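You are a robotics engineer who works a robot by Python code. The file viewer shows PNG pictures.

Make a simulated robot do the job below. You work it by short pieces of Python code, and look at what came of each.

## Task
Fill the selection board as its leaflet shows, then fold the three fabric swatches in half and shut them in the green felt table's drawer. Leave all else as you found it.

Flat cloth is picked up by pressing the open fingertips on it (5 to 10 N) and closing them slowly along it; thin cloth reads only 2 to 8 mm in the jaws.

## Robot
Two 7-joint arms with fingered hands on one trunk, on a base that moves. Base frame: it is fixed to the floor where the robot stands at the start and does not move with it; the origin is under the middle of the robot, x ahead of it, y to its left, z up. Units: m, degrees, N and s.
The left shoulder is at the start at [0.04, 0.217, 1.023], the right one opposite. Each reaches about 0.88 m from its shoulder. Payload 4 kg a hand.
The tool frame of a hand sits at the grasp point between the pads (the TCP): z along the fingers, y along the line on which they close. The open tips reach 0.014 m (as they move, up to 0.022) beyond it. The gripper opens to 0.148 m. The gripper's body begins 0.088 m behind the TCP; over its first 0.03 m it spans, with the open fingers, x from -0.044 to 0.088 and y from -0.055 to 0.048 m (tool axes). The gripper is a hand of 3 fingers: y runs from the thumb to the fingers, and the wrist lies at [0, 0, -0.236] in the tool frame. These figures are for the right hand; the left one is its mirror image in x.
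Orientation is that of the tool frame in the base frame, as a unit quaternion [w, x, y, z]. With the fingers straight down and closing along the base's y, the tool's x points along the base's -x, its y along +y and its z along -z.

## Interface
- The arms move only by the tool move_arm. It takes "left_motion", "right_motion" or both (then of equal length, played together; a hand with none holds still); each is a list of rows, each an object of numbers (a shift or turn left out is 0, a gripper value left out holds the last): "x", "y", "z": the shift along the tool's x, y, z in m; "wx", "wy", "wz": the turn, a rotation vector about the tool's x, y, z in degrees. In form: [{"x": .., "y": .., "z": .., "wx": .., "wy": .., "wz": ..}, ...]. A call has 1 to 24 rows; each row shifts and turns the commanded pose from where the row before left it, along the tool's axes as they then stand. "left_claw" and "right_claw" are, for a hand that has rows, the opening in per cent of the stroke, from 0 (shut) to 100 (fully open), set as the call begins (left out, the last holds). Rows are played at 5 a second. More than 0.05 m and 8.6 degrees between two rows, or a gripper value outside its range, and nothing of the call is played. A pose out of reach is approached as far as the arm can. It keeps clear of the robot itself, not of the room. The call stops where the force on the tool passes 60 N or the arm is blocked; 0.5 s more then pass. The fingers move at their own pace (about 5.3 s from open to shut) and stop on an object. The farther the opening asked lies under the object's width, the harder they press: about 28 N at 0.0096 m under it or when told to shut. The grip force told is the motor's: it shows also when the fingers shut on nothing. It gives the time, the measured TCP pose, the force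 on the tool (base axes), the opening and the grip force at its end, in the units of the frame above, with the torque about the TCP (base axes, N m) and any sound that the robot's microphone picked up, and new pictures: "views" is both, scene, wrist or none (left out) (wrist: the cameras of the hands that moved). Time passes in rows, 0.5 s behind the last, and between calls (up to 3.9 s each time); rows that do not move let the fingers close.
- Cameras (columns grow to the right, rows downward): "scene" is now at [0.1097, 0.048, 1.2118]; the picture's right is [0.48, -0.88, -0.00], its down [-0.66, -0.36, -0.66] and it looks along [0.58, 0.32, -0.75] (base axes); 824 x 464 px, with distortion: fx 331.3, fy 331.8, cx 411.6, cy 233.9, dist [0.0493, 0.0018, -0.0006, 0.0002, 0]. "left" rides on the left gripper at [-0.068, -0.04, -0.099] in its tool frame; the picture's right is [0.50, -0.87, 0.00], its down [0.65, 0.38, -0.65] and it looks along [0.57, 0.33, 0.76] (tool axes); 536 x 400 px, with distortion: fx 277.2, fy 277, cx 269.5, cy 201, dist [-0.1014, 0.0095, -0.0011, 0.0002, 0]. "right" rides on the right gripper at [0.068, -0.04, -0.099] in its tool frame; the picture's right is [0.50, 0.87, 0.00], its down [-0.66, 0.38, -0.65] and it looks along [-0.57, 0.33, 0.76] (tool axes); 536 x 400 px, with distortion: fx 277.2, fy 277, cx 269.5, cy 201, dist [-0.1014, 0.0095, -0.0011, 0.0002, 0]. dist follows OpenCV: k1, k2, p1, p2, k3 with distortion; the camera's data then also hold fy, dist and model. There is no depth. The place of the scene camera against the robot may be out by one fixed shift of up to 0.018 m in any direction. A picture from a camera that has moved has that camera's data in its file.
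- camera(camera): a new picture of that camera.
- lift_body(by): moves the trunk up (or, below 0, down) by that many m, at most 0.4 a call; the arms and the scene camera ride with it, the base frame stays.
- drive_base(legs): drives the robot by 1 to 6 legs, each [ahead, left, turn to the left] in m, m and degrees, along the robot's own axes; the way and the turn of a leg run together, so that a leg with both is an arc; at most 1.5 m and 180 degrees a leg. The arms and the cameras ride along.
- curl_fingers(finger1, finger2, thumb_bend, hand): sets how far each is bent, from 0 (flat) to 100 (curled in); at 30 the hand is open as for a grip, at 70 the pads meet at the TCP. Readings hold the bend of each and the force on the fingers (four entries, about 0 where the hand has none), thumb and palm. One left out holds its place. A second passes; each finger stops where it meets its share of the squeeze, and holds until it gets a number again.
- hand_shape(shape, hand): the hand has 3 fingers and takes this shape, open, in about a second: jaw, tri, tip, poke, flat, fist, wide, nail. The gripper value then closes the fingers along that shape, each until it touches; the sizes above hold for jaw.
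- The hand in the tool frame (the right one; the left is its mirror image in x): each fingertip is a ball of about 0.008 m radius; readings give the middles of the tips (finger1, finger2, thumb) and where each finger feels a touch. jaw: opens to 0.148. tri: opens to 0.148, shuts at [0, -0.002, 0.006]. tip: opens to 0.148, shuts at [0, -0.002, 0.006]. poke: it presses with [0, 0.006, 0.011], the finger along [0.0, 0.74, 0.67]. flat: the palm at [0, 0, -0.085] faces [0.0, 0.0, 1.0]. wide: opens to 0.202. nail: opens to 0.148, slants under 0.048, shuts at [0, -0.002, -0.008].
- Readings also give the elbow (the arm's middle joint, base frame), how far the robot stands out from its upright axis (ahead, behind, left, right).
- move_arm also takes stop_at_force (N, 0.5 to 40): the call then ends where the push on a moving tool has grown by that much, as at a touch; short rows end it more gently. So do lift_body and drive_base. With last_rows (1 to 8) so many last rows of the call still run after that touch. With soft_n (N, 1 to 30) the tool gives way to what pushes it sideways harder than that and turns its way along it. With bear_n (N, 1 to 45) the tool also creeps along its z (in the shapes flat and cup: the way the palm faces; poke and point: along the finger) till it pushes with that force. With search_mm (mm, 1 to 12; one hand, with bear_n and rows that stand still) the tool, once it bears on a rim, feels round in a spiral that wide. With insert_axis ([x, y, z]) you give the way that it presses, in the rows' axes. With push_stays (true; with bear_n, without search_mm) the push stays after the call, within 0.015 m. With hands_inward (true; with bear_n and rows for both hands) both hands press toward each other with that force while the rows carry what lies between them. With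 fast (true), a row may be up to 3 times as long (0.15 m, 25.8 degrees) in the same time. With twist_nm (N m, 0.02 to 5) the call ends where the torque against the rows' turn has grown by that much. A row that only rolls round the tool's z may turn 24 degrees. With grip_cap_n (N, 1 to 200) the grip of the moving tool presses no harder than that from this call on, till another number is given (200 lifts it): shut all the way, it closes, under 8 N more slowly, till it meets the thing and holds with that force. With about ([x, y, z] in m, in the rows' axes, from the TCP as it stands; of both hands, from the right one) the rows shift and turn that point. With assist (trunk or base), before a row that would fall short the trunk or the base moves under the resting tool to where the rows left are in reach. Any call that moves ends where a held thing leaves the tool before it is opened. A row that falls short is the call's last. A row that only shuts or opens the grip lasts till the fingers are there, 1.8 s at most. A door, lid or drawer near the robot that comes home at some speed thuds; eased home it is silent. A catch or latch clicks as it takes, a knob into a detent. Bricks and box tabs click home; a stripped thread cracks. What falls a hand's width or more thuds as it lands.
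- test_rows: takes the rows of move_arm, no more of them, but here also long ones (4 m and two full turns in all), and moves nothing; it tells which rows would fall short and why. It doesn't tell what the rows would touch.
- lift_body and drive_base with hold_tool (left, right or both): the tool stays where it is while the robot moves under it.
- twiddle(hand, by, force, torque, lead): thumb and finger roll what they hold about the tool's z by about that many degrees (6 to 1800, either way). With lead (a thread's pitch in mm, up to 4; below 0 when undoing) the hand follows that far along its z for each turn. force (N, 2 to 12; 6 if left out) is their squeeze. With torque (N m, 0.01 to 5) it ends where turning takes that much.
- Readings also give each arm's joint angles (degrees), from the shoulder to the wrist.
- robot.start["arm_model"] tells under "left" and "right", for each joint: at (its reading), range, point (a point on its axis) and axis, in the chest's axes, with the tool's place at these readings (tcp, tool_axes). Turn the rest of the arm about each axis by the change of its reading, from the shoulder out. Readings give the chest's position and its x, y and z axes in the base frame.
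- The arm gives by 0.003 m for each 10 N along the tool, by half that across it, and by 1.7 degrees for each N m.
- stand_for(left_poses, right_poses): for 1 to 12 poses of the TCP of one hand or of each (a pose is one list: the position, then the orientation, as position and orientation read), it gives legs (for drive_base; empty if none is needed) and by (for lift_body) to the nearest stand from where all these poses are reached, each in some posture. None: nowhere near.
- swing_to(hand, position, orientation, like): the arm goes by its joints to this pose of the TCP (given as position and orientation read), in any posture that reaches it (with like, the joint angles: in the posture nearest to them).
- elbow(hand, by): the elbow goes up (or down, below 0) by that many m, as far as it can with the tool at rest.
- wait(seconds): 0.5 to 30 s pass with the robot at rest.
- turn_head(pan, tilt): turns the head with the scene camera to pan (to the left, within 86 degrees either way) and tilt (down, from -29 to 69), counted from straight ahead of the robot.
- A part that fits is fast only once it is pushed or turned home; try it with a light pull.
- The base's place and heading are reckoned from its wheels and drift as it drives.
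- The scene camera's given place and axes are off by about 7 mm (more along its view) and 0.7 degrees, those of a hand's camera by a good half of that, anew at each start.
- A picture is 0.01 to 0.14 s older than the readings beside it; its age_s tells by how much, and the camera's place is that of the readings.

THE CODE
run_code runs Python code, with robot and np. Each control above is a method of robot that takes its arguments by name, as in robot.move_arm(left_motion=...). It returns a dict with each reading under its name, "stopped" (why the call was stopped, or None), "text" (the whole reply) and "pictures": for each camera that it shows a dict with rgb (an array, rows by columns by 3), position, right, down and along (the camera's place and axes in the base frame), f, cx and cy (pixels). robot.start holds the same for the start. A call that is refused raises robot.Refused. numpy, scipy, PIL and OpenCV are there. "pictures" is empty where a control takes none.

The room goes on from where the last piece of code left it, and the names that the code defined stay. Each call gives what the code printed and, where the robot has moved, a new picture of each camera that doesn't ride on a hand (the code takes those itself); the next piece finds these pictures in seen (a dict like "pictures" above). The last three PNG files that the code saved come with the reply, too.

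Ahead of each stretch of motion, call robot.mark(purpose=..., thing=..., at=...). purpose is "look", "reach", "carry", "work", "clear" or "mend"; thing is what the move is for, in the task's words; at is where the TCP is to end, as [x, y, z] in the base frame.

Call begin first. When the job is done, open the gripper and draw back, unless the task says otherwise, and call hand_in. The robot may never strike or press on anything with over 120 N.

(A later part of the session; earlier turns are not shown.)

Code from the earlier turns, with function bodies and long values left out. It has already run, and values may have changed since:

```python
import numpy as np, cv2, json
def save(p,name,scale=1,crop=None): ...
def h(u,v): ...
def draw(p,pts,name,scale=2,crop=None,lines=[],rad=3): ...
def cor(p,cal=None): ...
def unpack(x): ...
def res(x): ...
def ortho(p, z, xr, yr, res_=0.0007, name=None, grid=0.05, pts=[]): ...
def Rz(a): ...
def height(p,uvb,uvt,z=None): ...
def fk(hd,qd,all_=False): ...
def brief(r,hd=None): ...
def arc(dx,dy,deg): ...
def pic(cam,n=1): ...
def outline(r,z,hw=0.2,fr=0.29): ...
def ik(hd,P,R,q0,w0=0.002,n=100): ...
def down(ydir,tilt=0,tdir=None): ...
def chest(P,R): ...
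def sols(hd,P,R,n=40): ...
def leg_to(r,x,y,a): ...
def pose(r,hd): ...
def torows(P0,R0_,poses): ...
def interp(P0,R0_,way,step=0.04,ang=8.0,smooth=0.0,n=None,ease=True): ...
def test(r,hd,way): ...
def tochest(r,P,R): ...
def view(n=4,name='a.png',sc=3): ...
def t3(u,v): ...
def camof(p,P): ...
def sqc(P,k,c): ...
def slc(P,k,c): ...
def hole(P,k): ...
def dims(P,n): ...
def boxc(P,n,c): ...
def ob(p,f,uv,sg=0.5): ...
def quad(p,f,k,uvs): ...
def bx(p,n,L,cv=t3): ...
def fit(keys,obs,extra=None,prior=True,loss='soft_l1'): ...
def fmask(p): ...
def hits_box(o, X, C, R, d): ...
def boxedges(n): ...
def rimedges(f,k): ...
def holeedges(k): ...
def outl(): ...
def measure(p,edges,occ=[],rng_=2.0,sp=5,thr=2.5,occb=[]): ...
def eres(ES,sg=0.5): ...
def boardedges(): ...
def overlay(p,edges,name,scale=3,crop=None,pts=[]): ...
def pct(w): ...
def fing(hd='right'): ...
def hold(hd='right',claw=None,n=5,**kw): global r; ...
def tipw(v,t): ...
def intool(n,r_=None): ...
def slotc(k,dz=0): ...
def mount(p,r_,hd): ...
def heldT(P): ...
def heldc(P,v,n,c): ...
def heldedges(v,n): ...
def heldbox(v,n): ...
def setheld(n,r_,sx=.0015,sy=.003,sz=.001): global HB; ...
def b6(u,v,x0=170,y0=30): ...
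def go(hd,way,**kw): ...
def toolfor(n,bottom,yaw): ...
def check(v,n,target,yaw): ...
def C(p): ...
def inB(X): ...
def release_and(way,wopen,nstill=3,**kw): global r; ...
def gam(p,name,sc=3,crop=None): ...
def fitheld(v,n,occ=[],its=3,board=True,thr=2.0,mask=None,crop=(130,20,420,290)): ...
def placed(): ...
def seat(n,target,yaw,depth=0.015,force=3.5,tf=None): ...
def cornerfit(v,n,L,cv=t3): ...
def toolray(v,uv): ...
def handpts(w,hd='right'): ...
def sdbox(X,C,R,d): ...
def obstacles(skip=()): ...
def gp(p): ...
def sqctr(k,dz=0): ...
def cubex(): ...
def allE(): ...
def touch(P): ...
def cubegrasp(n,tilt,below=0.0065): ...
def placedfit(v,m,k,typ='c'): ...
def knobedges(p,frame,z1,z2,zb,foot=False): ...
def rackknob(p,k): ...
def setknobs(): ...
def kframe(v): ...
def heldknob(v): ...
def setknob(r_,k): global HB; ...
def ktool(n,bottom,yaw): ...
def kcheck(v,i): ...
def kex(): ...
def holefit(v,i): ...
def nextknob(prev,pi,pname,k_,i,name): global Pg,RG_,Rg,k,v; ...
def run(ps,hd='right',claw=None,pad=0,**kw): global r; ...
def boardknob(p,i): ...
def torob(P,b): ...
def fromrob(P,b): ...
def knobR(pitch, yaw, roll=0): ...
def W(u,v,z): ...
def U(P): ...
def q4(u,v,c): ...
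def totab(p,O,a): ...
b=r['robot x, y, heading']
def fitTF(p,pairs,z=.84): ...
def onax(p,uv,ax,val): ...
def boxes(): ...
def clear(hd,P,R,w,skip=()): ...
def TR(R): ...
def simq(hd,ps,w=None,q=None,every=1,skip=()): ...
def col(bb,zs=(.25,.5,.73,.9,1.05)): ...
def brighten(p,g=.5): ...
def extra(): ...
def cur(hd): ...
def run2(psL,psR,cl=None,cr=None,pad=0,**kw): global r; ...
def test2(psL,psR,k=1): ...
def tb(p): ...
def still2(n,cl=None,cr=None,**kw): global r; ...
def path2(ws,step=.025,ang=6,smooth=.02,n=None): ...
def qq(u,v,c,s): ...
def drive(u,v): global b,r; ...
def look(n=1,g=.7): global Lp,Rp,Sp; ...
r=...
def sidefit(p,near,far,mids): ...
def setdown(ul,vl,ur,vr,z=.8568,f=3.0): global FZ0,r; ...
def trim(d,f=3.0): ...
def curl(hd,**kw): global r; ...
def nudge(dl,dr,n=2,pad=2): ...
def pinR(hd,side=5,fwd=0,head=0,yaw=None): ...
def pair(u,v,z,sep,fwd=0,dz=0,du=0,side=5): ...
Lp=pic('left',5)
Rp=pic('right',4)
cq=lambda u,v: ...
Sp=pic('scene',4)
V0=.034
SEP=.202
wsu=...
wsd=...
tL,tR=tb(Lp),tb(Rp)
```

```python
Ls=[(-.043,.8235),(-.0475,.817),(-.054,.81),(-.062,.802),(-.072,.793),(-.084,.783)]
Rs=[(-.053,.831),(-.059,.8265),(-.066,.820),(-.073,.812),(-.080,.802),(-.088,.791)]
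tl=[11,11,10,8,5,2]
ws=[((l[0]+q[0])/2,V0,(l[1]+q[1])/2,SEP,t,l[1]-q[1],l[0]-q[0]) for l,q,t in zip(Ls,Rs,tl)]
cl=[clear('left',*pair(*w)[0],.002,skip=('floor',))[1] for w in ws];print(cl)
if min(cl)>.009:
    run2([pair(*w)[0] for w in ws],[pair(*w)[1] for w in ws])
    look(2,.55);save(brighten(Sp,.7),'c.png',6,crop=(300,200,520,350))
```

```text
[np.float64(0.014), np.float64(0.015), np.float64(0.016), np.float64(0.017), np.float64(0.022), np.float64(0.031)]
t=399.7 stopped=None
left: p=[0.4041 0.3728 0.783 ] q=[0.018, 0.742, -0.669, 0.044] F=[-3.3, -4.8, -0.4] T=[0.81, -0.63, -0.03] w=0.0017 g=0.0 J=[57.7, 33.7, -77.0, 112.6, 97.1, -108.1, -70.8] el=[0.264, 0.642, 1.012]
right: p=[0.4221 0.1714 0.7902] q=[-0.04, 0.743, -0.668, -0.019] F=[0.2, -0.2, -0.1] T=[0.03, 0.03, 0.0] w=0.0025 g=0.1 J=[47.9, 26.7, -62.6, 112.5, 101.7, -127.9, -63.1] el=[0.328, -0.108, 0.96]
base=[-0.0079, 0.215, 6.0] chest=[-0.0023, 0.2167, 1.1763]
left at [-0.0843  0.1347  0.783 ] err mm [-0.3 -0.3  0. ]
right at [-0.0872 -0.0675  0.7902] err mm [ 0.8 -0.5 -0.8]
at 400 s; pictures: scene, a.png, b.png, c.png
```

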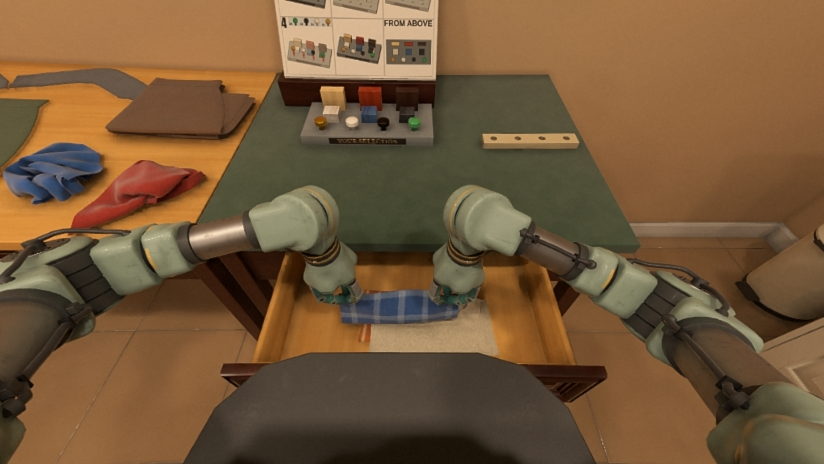

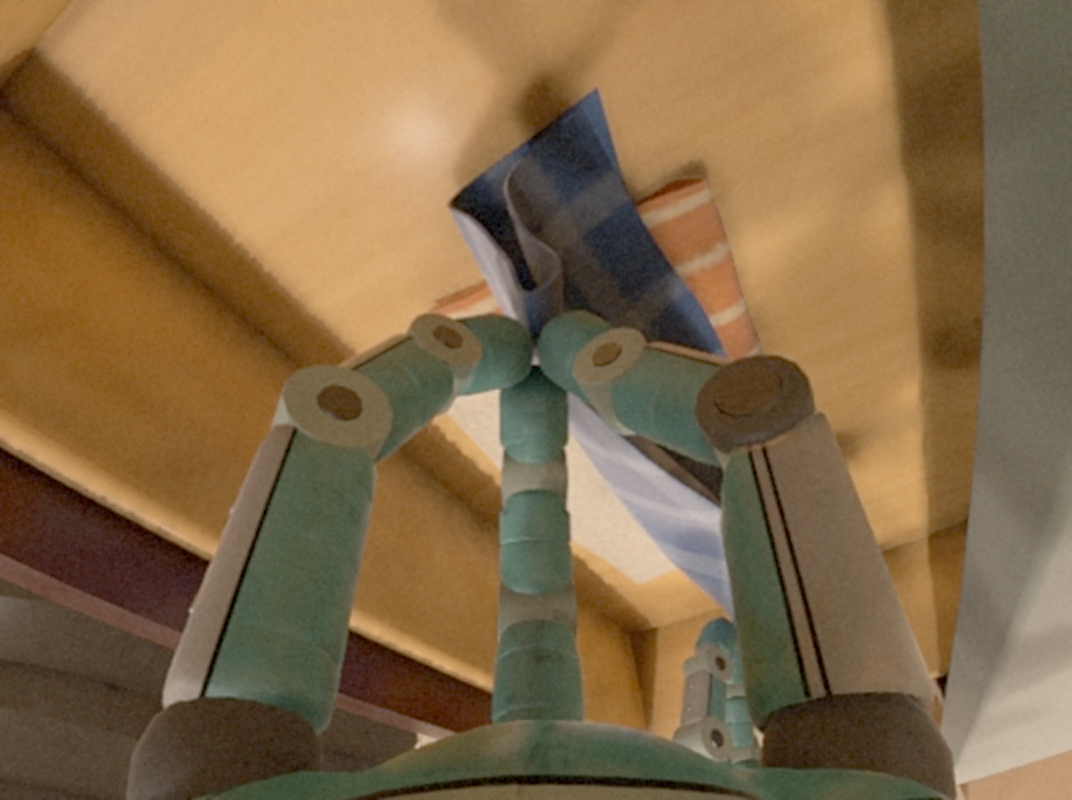

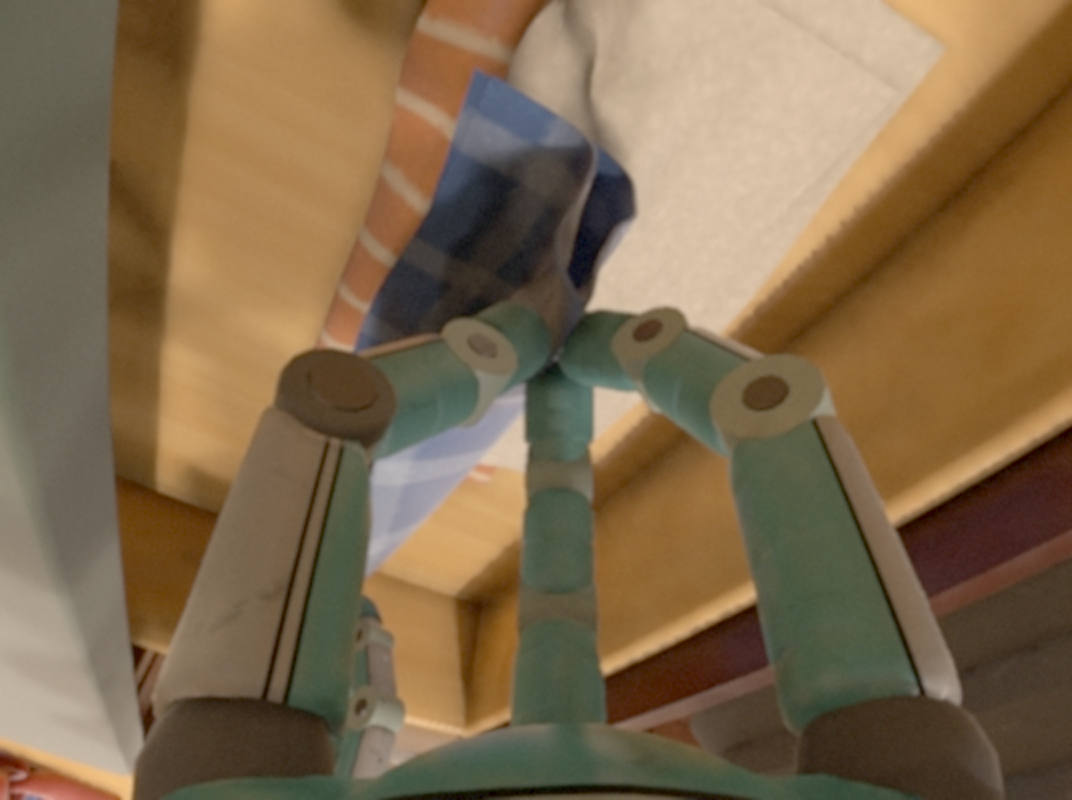

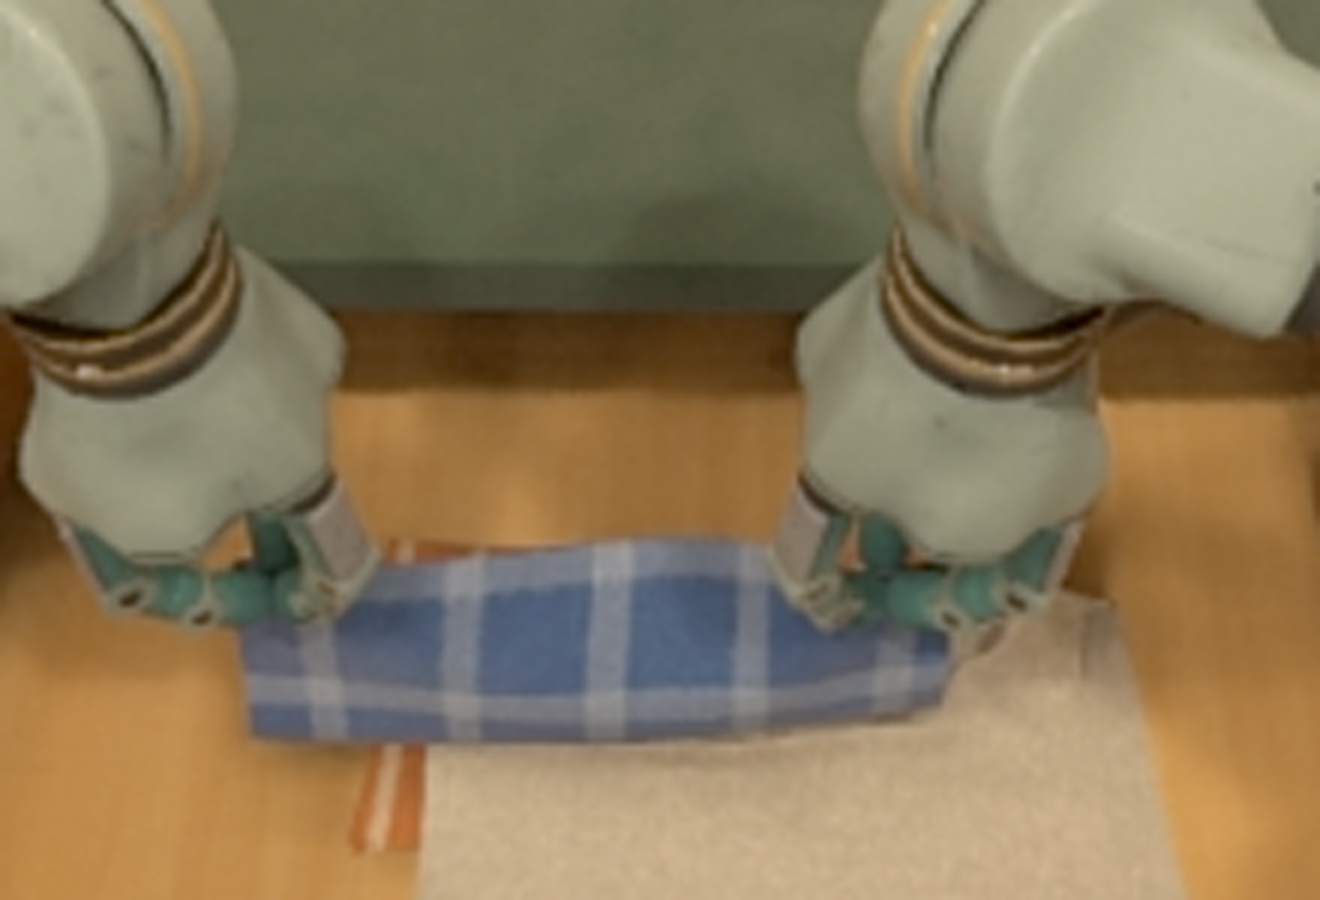

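```python
Ls=[(-.095,.773),(-.106,.762),(-.117,.750),(-.127,.739),(-.136,.729),(-.143,.721),(-.148,.715)]
Rs=[(-.098,.781),(-.108,.770),(-.118,.758),(-.128,.746),(-.137,.736),(-.144,.728),(-.149,.722)]
tl=[0,-2,-4,-6,-8,-10,-11]
ws=[((l[0]+q[0])/2,V0,(l[1]+q[1])/2,SEP,t,l[1]-q[1],l[0]-q[0]) for l,q,t in zip(Ls,Rs,tl)]
cl=[clear(hd,*pair(*w)[i],.06,skip=('floor',))[1] for w in ws for i,hd in enumerate(('left','right'))];print(min(cl))
robot.mark(purpose='carry',thing='blue fabric swatch',at=[float(x) for x in pair(*ws[-1])[1][0]])
if min(cl)>.009:
    run2([pair(*w)[0] for w in ws],[pair(*w)[1] for w in ws])
    look(2,.6);save(brighten(Sp,.7),'c.png',6,crop=(300,230,520,380))
```

```text
0.024
t=402.2 stopped=None
left: p=[0.3408 0.3663 0.715 ] q=[0.102, 0.742, -0.661, -0.031] F=[-3.0, -4.4, -1.0] T=[0.73, -0.54, -0.17] w=0.0017 g=0.0 J=[49.6, 32.6, -78.5, 106.7, 100.1, -105.6, -75.4] el=[0.241, 0.633, 0.972]
right: p=[0.3615 0.1653 0.7216] q=[0.044, 0.736, -0.669, -0.095] F=[-0.3, -0.7, -0.8] T=[0.15, -0.05, -0.03] w=0.0025 g=0.2 J=[39.7, 25.9, -63.4, 106.4, 103.1, -125.0, -67.9] el=[0.296, -0.106, 0.924]
base=[-0.0079, 0.215, 6.0] chest=[-0.0027, 0.2166, 1.1762]
left at [-0.1479  0.1348  0.715 ] err mm [ 0.1 -0.2  0. ]
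right at [-0.1481 -0.0673  0.7216] err mm [ 0.9 -0.3 -0.4]
at 402 s; pictures: scene, a.png, b.png, c.png
```

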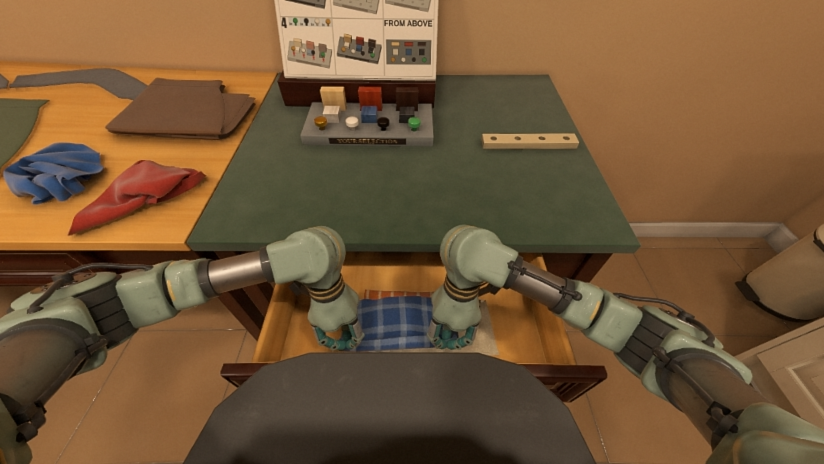

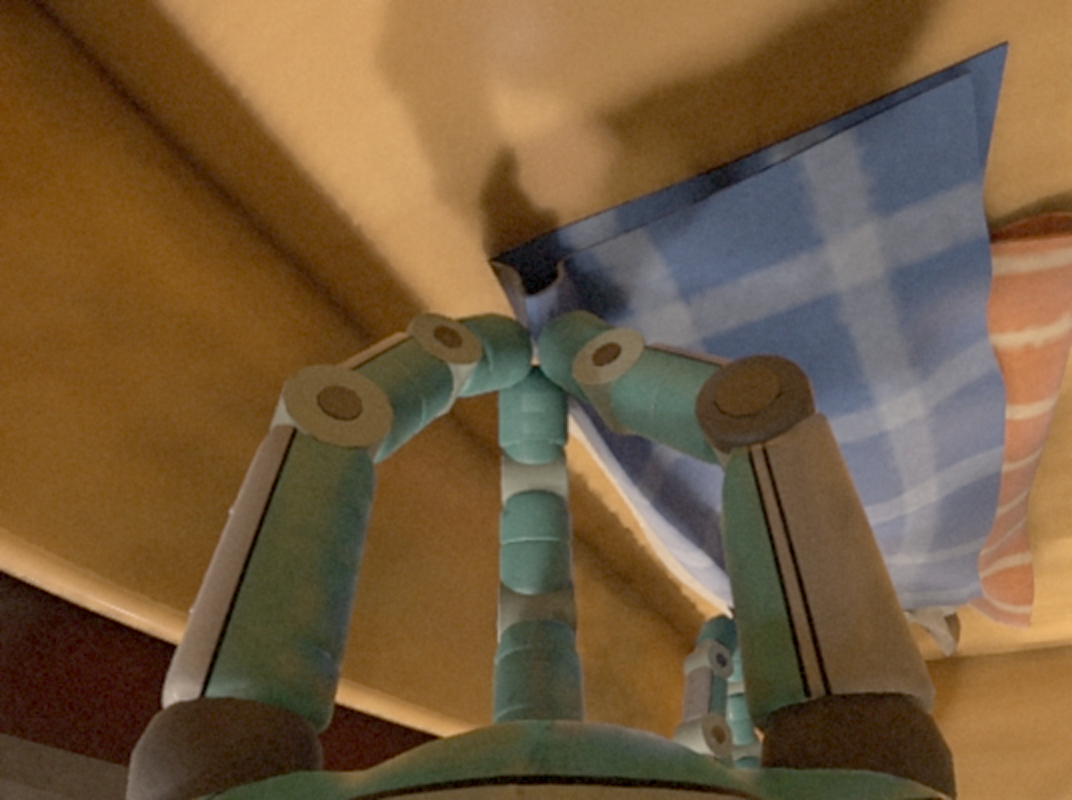

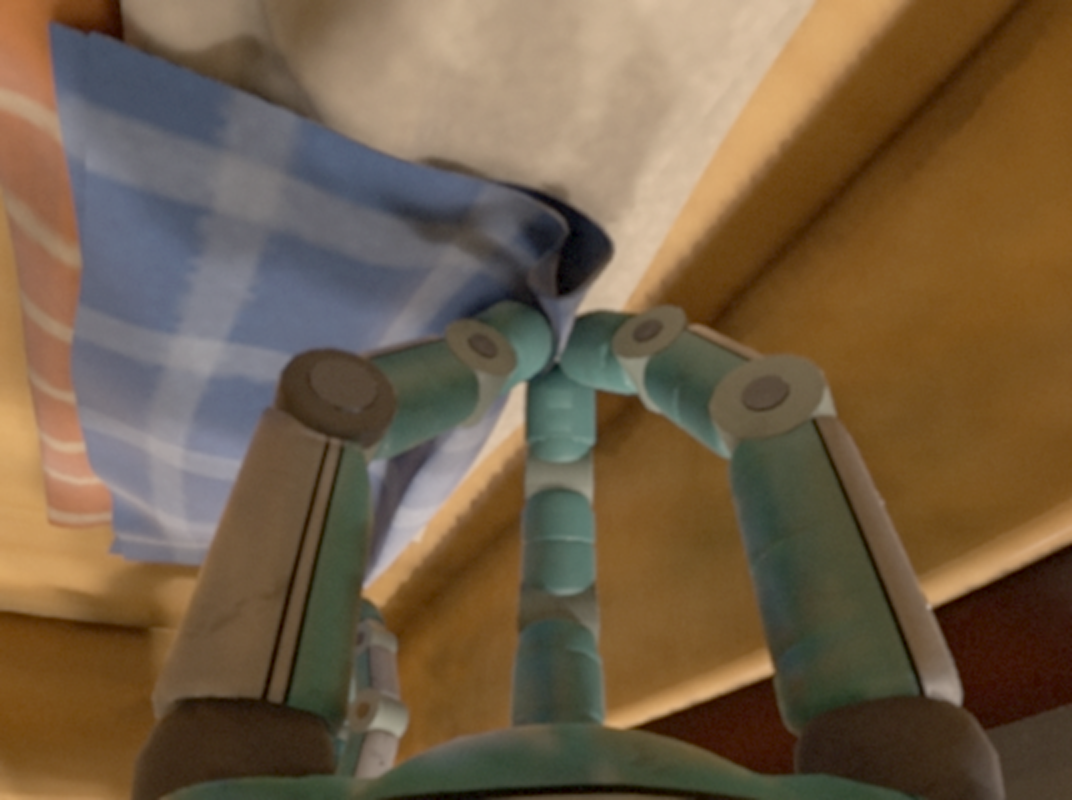

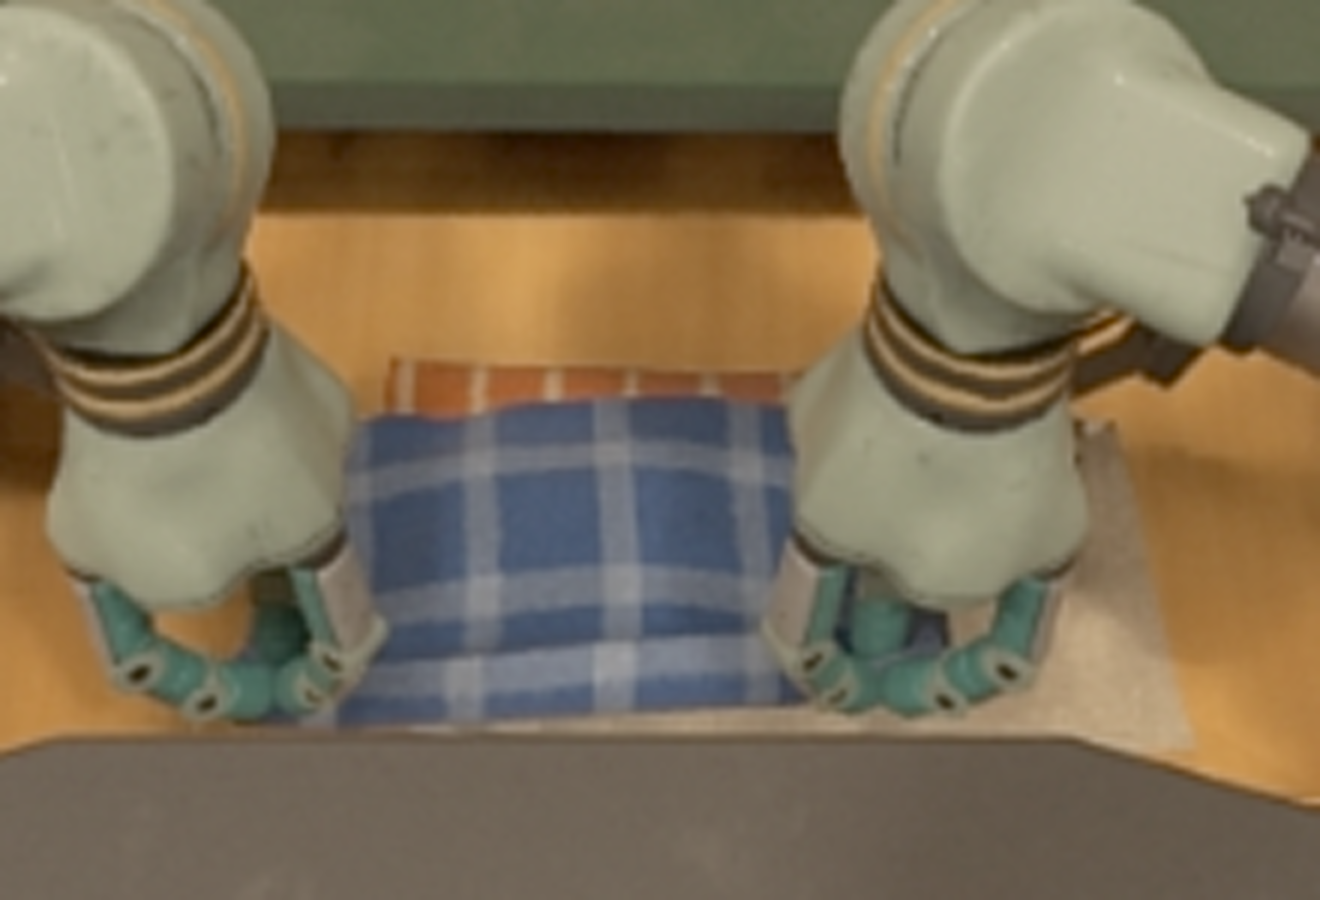

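```python
robot.mark(purpose='clear',thing='blue fabric swatch',at=[float(x) for x in W(-.15,-.067,.76)])
curl('left',finger1=50,finger2=50);curl('right',finger1=50,finger2=50)
look(2,.6);save(brighten(Sp,.7),'c.png',6,crop=(300,230,520,380))
```

```text
t 403.5 left {'finger1': 50, 'finger2': 50} [-0.1478  0.1348  0.7149] F [-3.2, -4.2, -0.9] None
  tips [[-0.0323, 0.0192, 0.0061], [0.0314, 0.0187, 0.0067], [-0.0006, -0.0053, 0.0043]] bend [54.0, 55.0, 71.0] ff [0.0, 0.1, 0.1, 0.0, 0.0, 0.0] {}
t 405.0 right {'finger1': 50, 'finger2': 50} [-0.148  -0.0674  0.7216] F [-0.4, -0.5, -0.6] None
  tips [[0.0342, 0.0199, 0.0062], [-0.0329, 0.0191, 0.0065], [0.0, -0.0051, 0.0034]] bend [53.0, 54.0, 72.0] ff [0.0, 0.1, 0.0, 0.0, 0.1, 0.1] {}
at 405 s; pictures: scene, a.png, b.png, c.png
```

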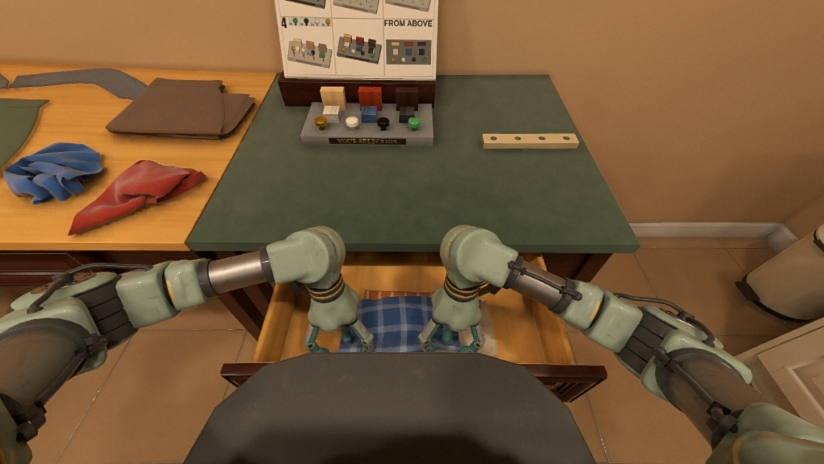

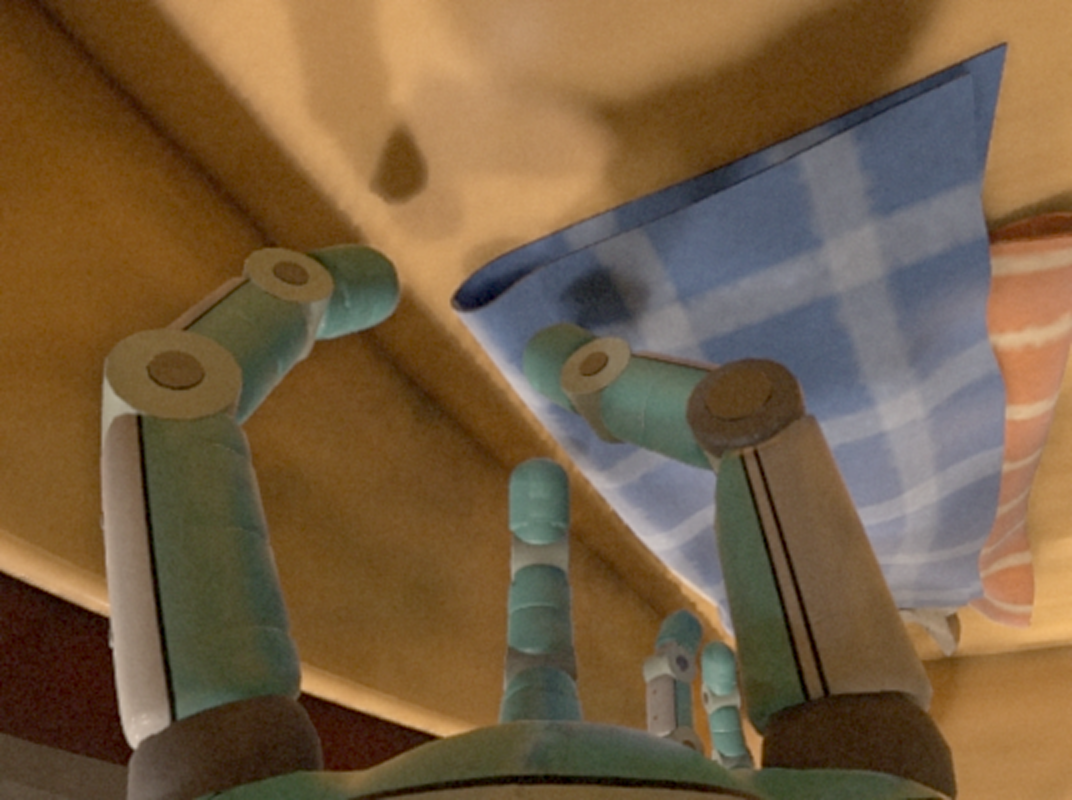

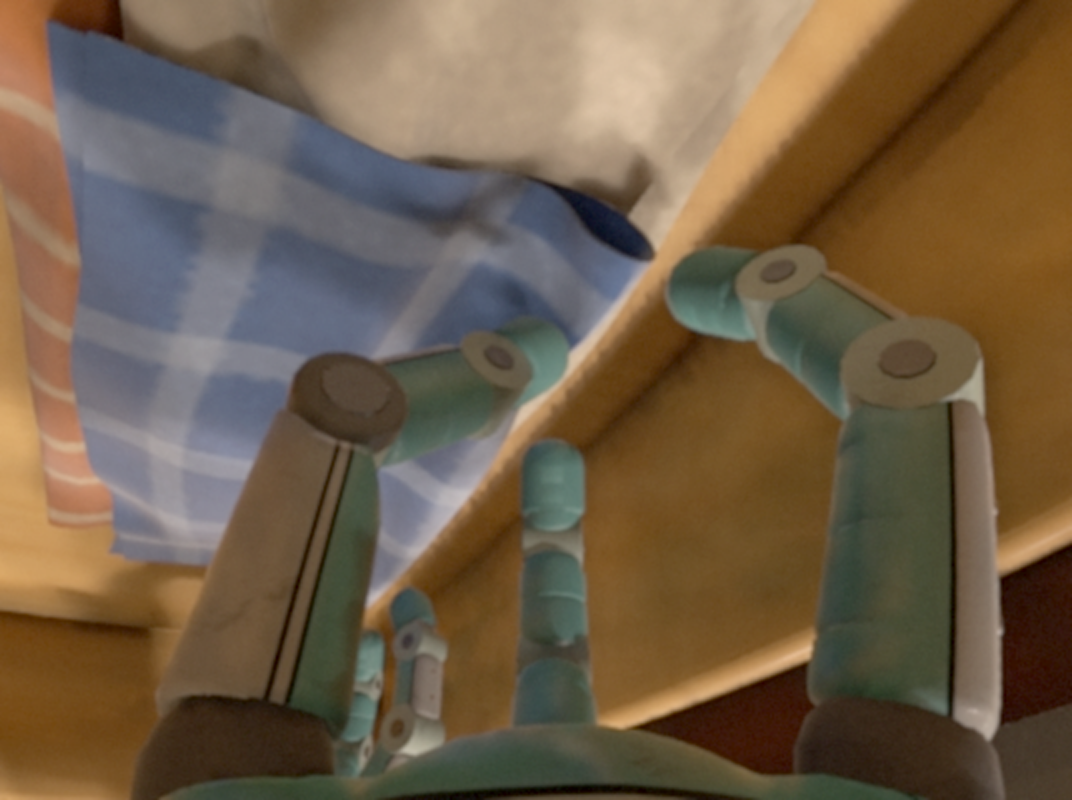

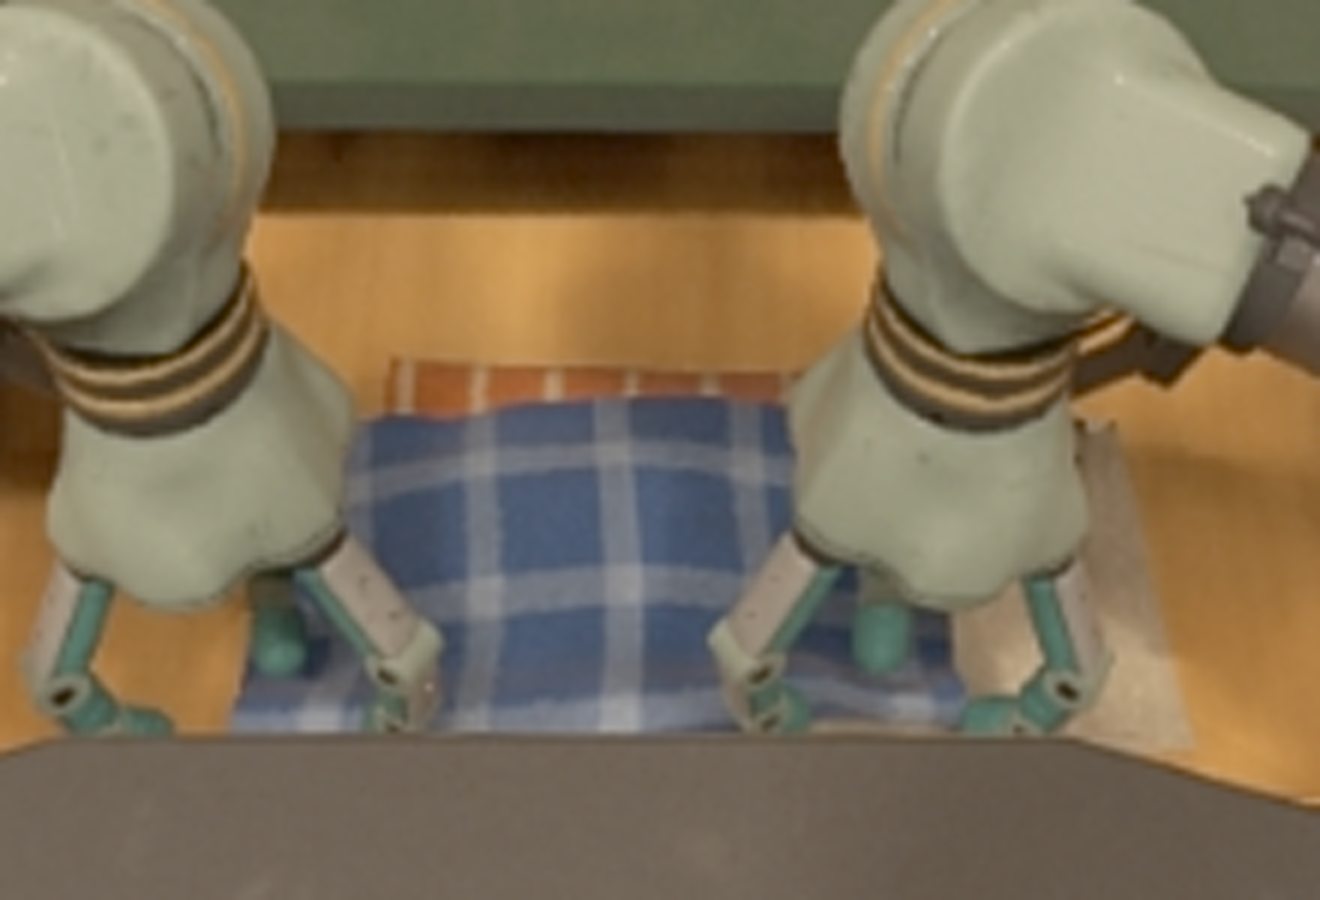

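```python
BU,BV=-.68,.23
b0=U([b[0],b[1],0]);du,dv=BU-b0[0],BV-b0[1];print(du,dv)
RP=TR(pinR('right',0,68,head=6))
up=[(W(-.145,-.067,.76),TR(pinR('right',5,-8))),(W(-.13,-.085,.84),TR(pinR('right',5,2))),(W(-.11,-.16,.90),TR(pinR('right',3,20)))]
virt=lambda u,v,z:W(u-du,v-dv,z)
push=[(virt(-.30,-.02,.84),TR(pinR('right',1,45,head=3))),(virt(-.29,-.055,.75),RP),(virt(-.15,-.055,.745),RP),(virt(.0,-.055,.745),RP)]
ps=interp(*cur('right'),up,.04,8,.02);ps2=interp(*up[-1],push,.045,8,.02);print(len(ps),len(ps2))
o=robot.test_rows(right_motion=torows(*cur('right'),ps+ps2)[:24]);print(o['text'][:700])
```

```text
-0.1696204448289419 0.2095461588372333
7 14
right hand would fall short: row 9, 10, 11, 12, 13, 14 (row 9: joint 4 at its end (1 is at the shoulder); short by 0.026 m and 7.0 degrees; another posture of the arm reaches the last pose; with assist the robot looks for a place from which the rows are in reach)
right fingertips at the last pose, as now bent (base frame): [[0.704, -0.032, 0.724], [0.691, 0.034, 0.725], [0.704, 0.003, 0.748]]
at 405 s; pictures: scene
```

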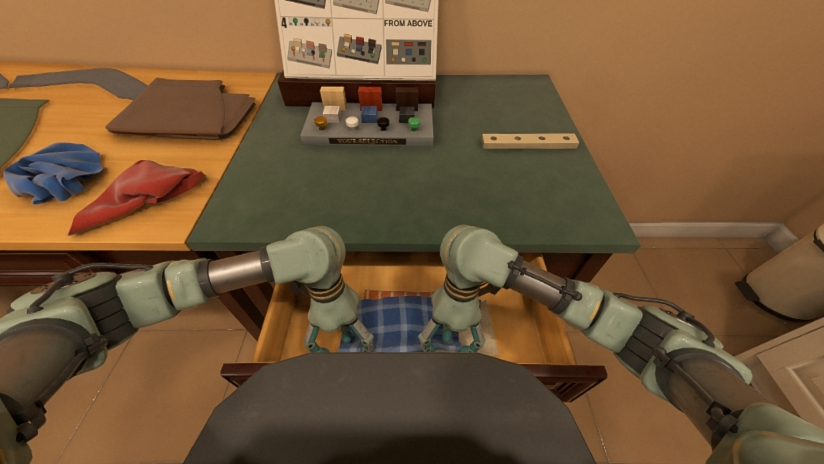

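```python
AM=robot.start['arm_model']['right']
print([(j['range']) for j in (AM['joints'] if 'joints' in AM else AM)] if not isinstance(AM,dict) or 'joints' in AM else AM)
ch=np.array(r['chest position']);print(U(ch))
q=simq('right',ps+ps2)
```

```text
{'at': [110.24, 15.15, -102.87, 100.88, -100.82, 95.09, 143.18], 'range': [[-66.0, 170.0], [-23.0, 147.0], [-147.0, 147.0], [2.0, 144.0], [-164.0, 164.0], [-164.0, 164.0], [-172.0, 172.0]], 'point': [[0.0356, -0.1482, 0.0007], [0.0356, -0.2183, 0.0006], [0.1347, -0.247, 0.0376], [0.3754, -0.2857, 0.1203], [0.4163, -0.2016, 0.1136], [0.4428, -0.0176, 0.0797], [0.4433, -0.0175, 0.0247]], 'axis': [[0.0, -1.0, -0.0017], [0.35, 0.0016, -0.9368], [0.9042, -0.262, 0.3374], [-0.2867, 0.2134, 0.934], [0.1403, 0.9737, -0.1794], [-0.6893, 0.5201, -0.5044], [0.0084, 0.0031, -1.0]], 'slides': [False, False, False, False, False, False, False], 'tcp': [0.4448, -0.0169, -0.1559], 'tool_axes': [[-1.0, -0.0005, -0.0084], [-0.0006, 1.0, 0.0031], [0.0084, 0.0031, -1.0]]}
[-0.505   0.0214  1.1762]
Traceback (most recent call last):
  File "code185", line 4, in <module>
    q=simq('right',ps+ps2)
  File "code84", line 17, in simq
    q,e=ik(hd,*tochest(r,P,R),q,w0=.003)
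        ~~^^^^^^^^^^^^^^^^^^^^^^^^^^^^^^
  File "code13", line 5, in ik
    rg=np.array(AM[hd]['range'])
                ~~^^^^
KeyError: 'right'
at 405 s; pictures: none, as the robot has not moved
```

```python
AM=robot.start['arm_model']
def tryplan(BU,BV,p0,p1,zz=.755,vv=-.055,show=3):
    du,dv=BU-b0[0],BV-b0[1];virt=lambda u,v,z:W(u-du,v-dv,z)
    Ra,Rb=TR(pinR('right',0,p0,head=4)),TR(pinR('right',0,p1,head=4))
    up=[(W(-.145,-.067,.76),TR(pinR('right',5,-8))),(W(-.13,-.085,.835),TR(pinR('right',5,0))),(W(-.115,-.14,.875),TR(pinR('right',4,8)))]
    push=[(virt(-.295,vv+.01,.83),TR(pinR('right',2,min(25,p0),head=2))),(virt(-.28,vv,zz+.01),Ra),(virt(-.255,vv,zz),Ra),(virt(.0,vv,zz),Rb)]
    ps=interp(*cur('right'),up,.04,8,.02);ps2=interp(*up[-1],push,.045,8,.01)
    o=robot.test_rows(right_motion=torows(*cur('right'),(ps+ps2)[:24]));print(BU,BV,p0,p1,len(ps),len(ps2),o['text'].split('right fingertips')[0][:300])
    if show: simq('right',ps+ps2,every=show)
tryplan(-.70,.2,45,68)
tryplan(-.74,.2,55,68)
tryplan(-.74,.1,45,68)
```

```text
-0.7 0.2 45 68 6 12 every row is in reach

0 [-0.147 -0.067  0.74 ] [  42.   26.  -64.  109.  105. -126.  -65.] 0.0 
3 [-0.127 -0.096  0.843] [  55.   34.  -66.  125.  113. -129.  -52.] 0.0 
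6 [-0.113 -0.159  0.865] [  52.   44.  -60.  133.  106. -129.  -58.] 0.0 
9 [-0.098 -0.23   0.796] [ 22.  56. -53. 137.  48. -95. -87.] 0.0 
12 [-0.011 -0.235  0.755] [ 21.  51. -56. 118.  19. -69. -95.] 0.0 
15 [ 0.123 -0.235  0.755] [ 31.  40. -56.  91.   3. -46. -99.] 0.0 
17 [ 0.19  -0.235  0.755] [ 35.  32. -54.  73. -10. -32. -99.] 0.0 
-0.74 0.2 55 68 6 14 every row is in reach

0 [-0.147 -0.067  0.74 ] [  42.   26.  -64.  109.  105. -126.  -65.] 0.0 
3 [-0.127 -0.096  0.843] [  55.   34.  -66.  125.  113. -129.  -52.] 0.0 
6 [-0.105 -0.157  0.866] [  52.   43.  -60.  132.  107. -129.  -59.] 0.0 
9 [-0.062 -0.227  0.814] [  28.   52.  -48.  132.   60. -100.  -91.] 0.0 
12 [-0.047 -0.234  0.764] [ 10.  52. -51. 124.   8. -68. -92.] 0.0 
15 [ 0.08  -0.235  0.755] [ 25.  43. -53. 100.   5. -52. -99.] 0.0 
18 [ 0.208 -0.235  0.755] [  38.   30.  -54.   68.   -7.  -29. -103.] 0.0 
19 [ 0.23  -0.235  0.755] [  40.   27.  -53.   60.  -11.  -24. -103.] 0.0 
-0.74 0.1 45 68 6 12 every row is in reach

0 [-0.147 -0.067  0.74 ] [  42.   26.  -64.  109.  105. -126.  -65.] 0.0 
3 [-0.127 -0.096  0.843] [  55.   34.  -66.  125.  113. -129.  -52.] 0.0 
6 [-0.104 -0.136  0.865] [  54.   40.  -62.  131.  106. -130.  -56.] 0.0 
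9 [-0.058 -0.13   0.796] [  36.   39.  -65.  129.   53. -111.  -75.] 0.0 
12 [ 0.029 -0.135  0.755] [ 37.  37. -72. 111.  22. -82. -83.] 0.0 
15 [ 0.163 -0.135  0.755] [ 45.  28. -74.  82.   3. -55. -84.] 0.0 
17 [ 0.23  -0.135  0.755] [ 48.  21. -73.  61. -12. -40. -79.] 0.0
at 405 s; pictures: scene
```

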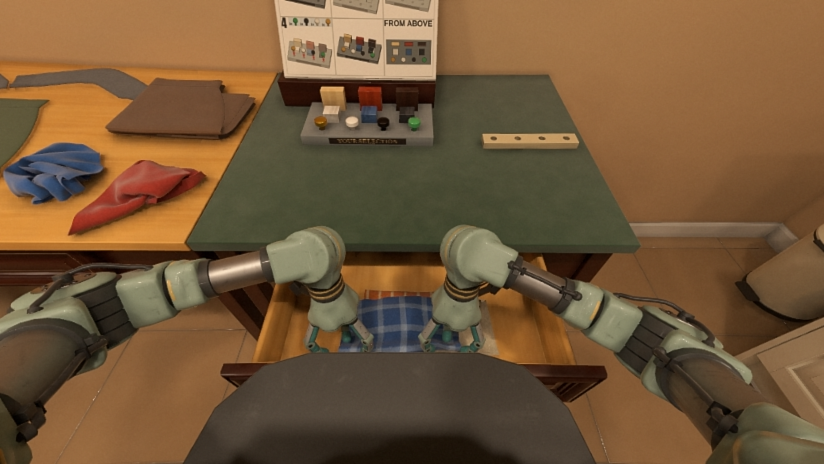

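```python
tryplan(-.74,.16,58,68,show=0)
wr=[(W(-.146,-.067,.76),TR(pinR('right',5,-9))),(W(-.13,-.085,.835),TR(pinR('right',5,-1))),(W(-.115,-.13,.885),TR(pinR('right',4,6)))]
wl=[(W(-.146,.135,.755),TR(pinR('left',5,-9))),(W(-.13,.145,.835),TR(pinR('left',5,-3))),(W(-.11,.17,.91),TR(pinR('left',5,0)))]
c=interp(*cur('right'),wr,.03,7,.02);a=interp(*cur('left'),wl,.03,7,.02,len(c)) 
a=interp(*cur('left'),wl,.033,7,.02);print(len(a),len(c))
print(min(clear('left',P,R,.07,skip=('floor',))[::-1] for P,R in a),min(clear('right',P,R,.07,skip=('floor',))[::-1] for P,R in c))
robot.mark(purpose='clear',thing='blue fabric swatch',at=[float(x) for x in c[-1][0]])
run2(a,c)
look(2,.7);save(brighten(Sp,.8),'c.png',5,crop=(280,220,540,380))
```

```text
-0.74 0.16 58 68 6 14 every row is in reach

8 8
(np.float64(0.032), 'frontin') (np.float64(0.031), 'frontin')
t=407.2 stopped=None
left: p=[0.3756 0.4044 0.9094] q=[0.03, 0.744, -0.667, 0.031] F=[-3.1, -4.7, -1.9] T=[0.76, -0.62, -0.1] w=0.0327 g=0.0 J=[75.4, 41.3, -77.4, 124.5, 121.2, -114.5, -60.5] el=[0.271, 0.683, 1.11]
right: p=[0.402  0.1053 0.8845] q=[-0.06, 0.743, -0.667, 0.008] F=[-0.1, 0.1, -0.9] T=[-0.02, -0.03, 0.0] w=0.0319 g=0.0 J=[60.0, 39.7, -64.1, 130.1, 117.5, -130.6, -51.5] el=[0.341, -0.179, 1.04]
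base=[-0.0079, 0.215, 6.0] chest=[-0.0023, 0.2165, 1.1764]
left at [-0.1094  0.1691  0.9094] err mm [ 0.6 -0.9 -0.6]
right at [-0.114  -0.1311  0.8845] err mm [ 1.  -1.1 -0.5]
at 407 s; pictures: scene, a.png, b.png, c.png
```

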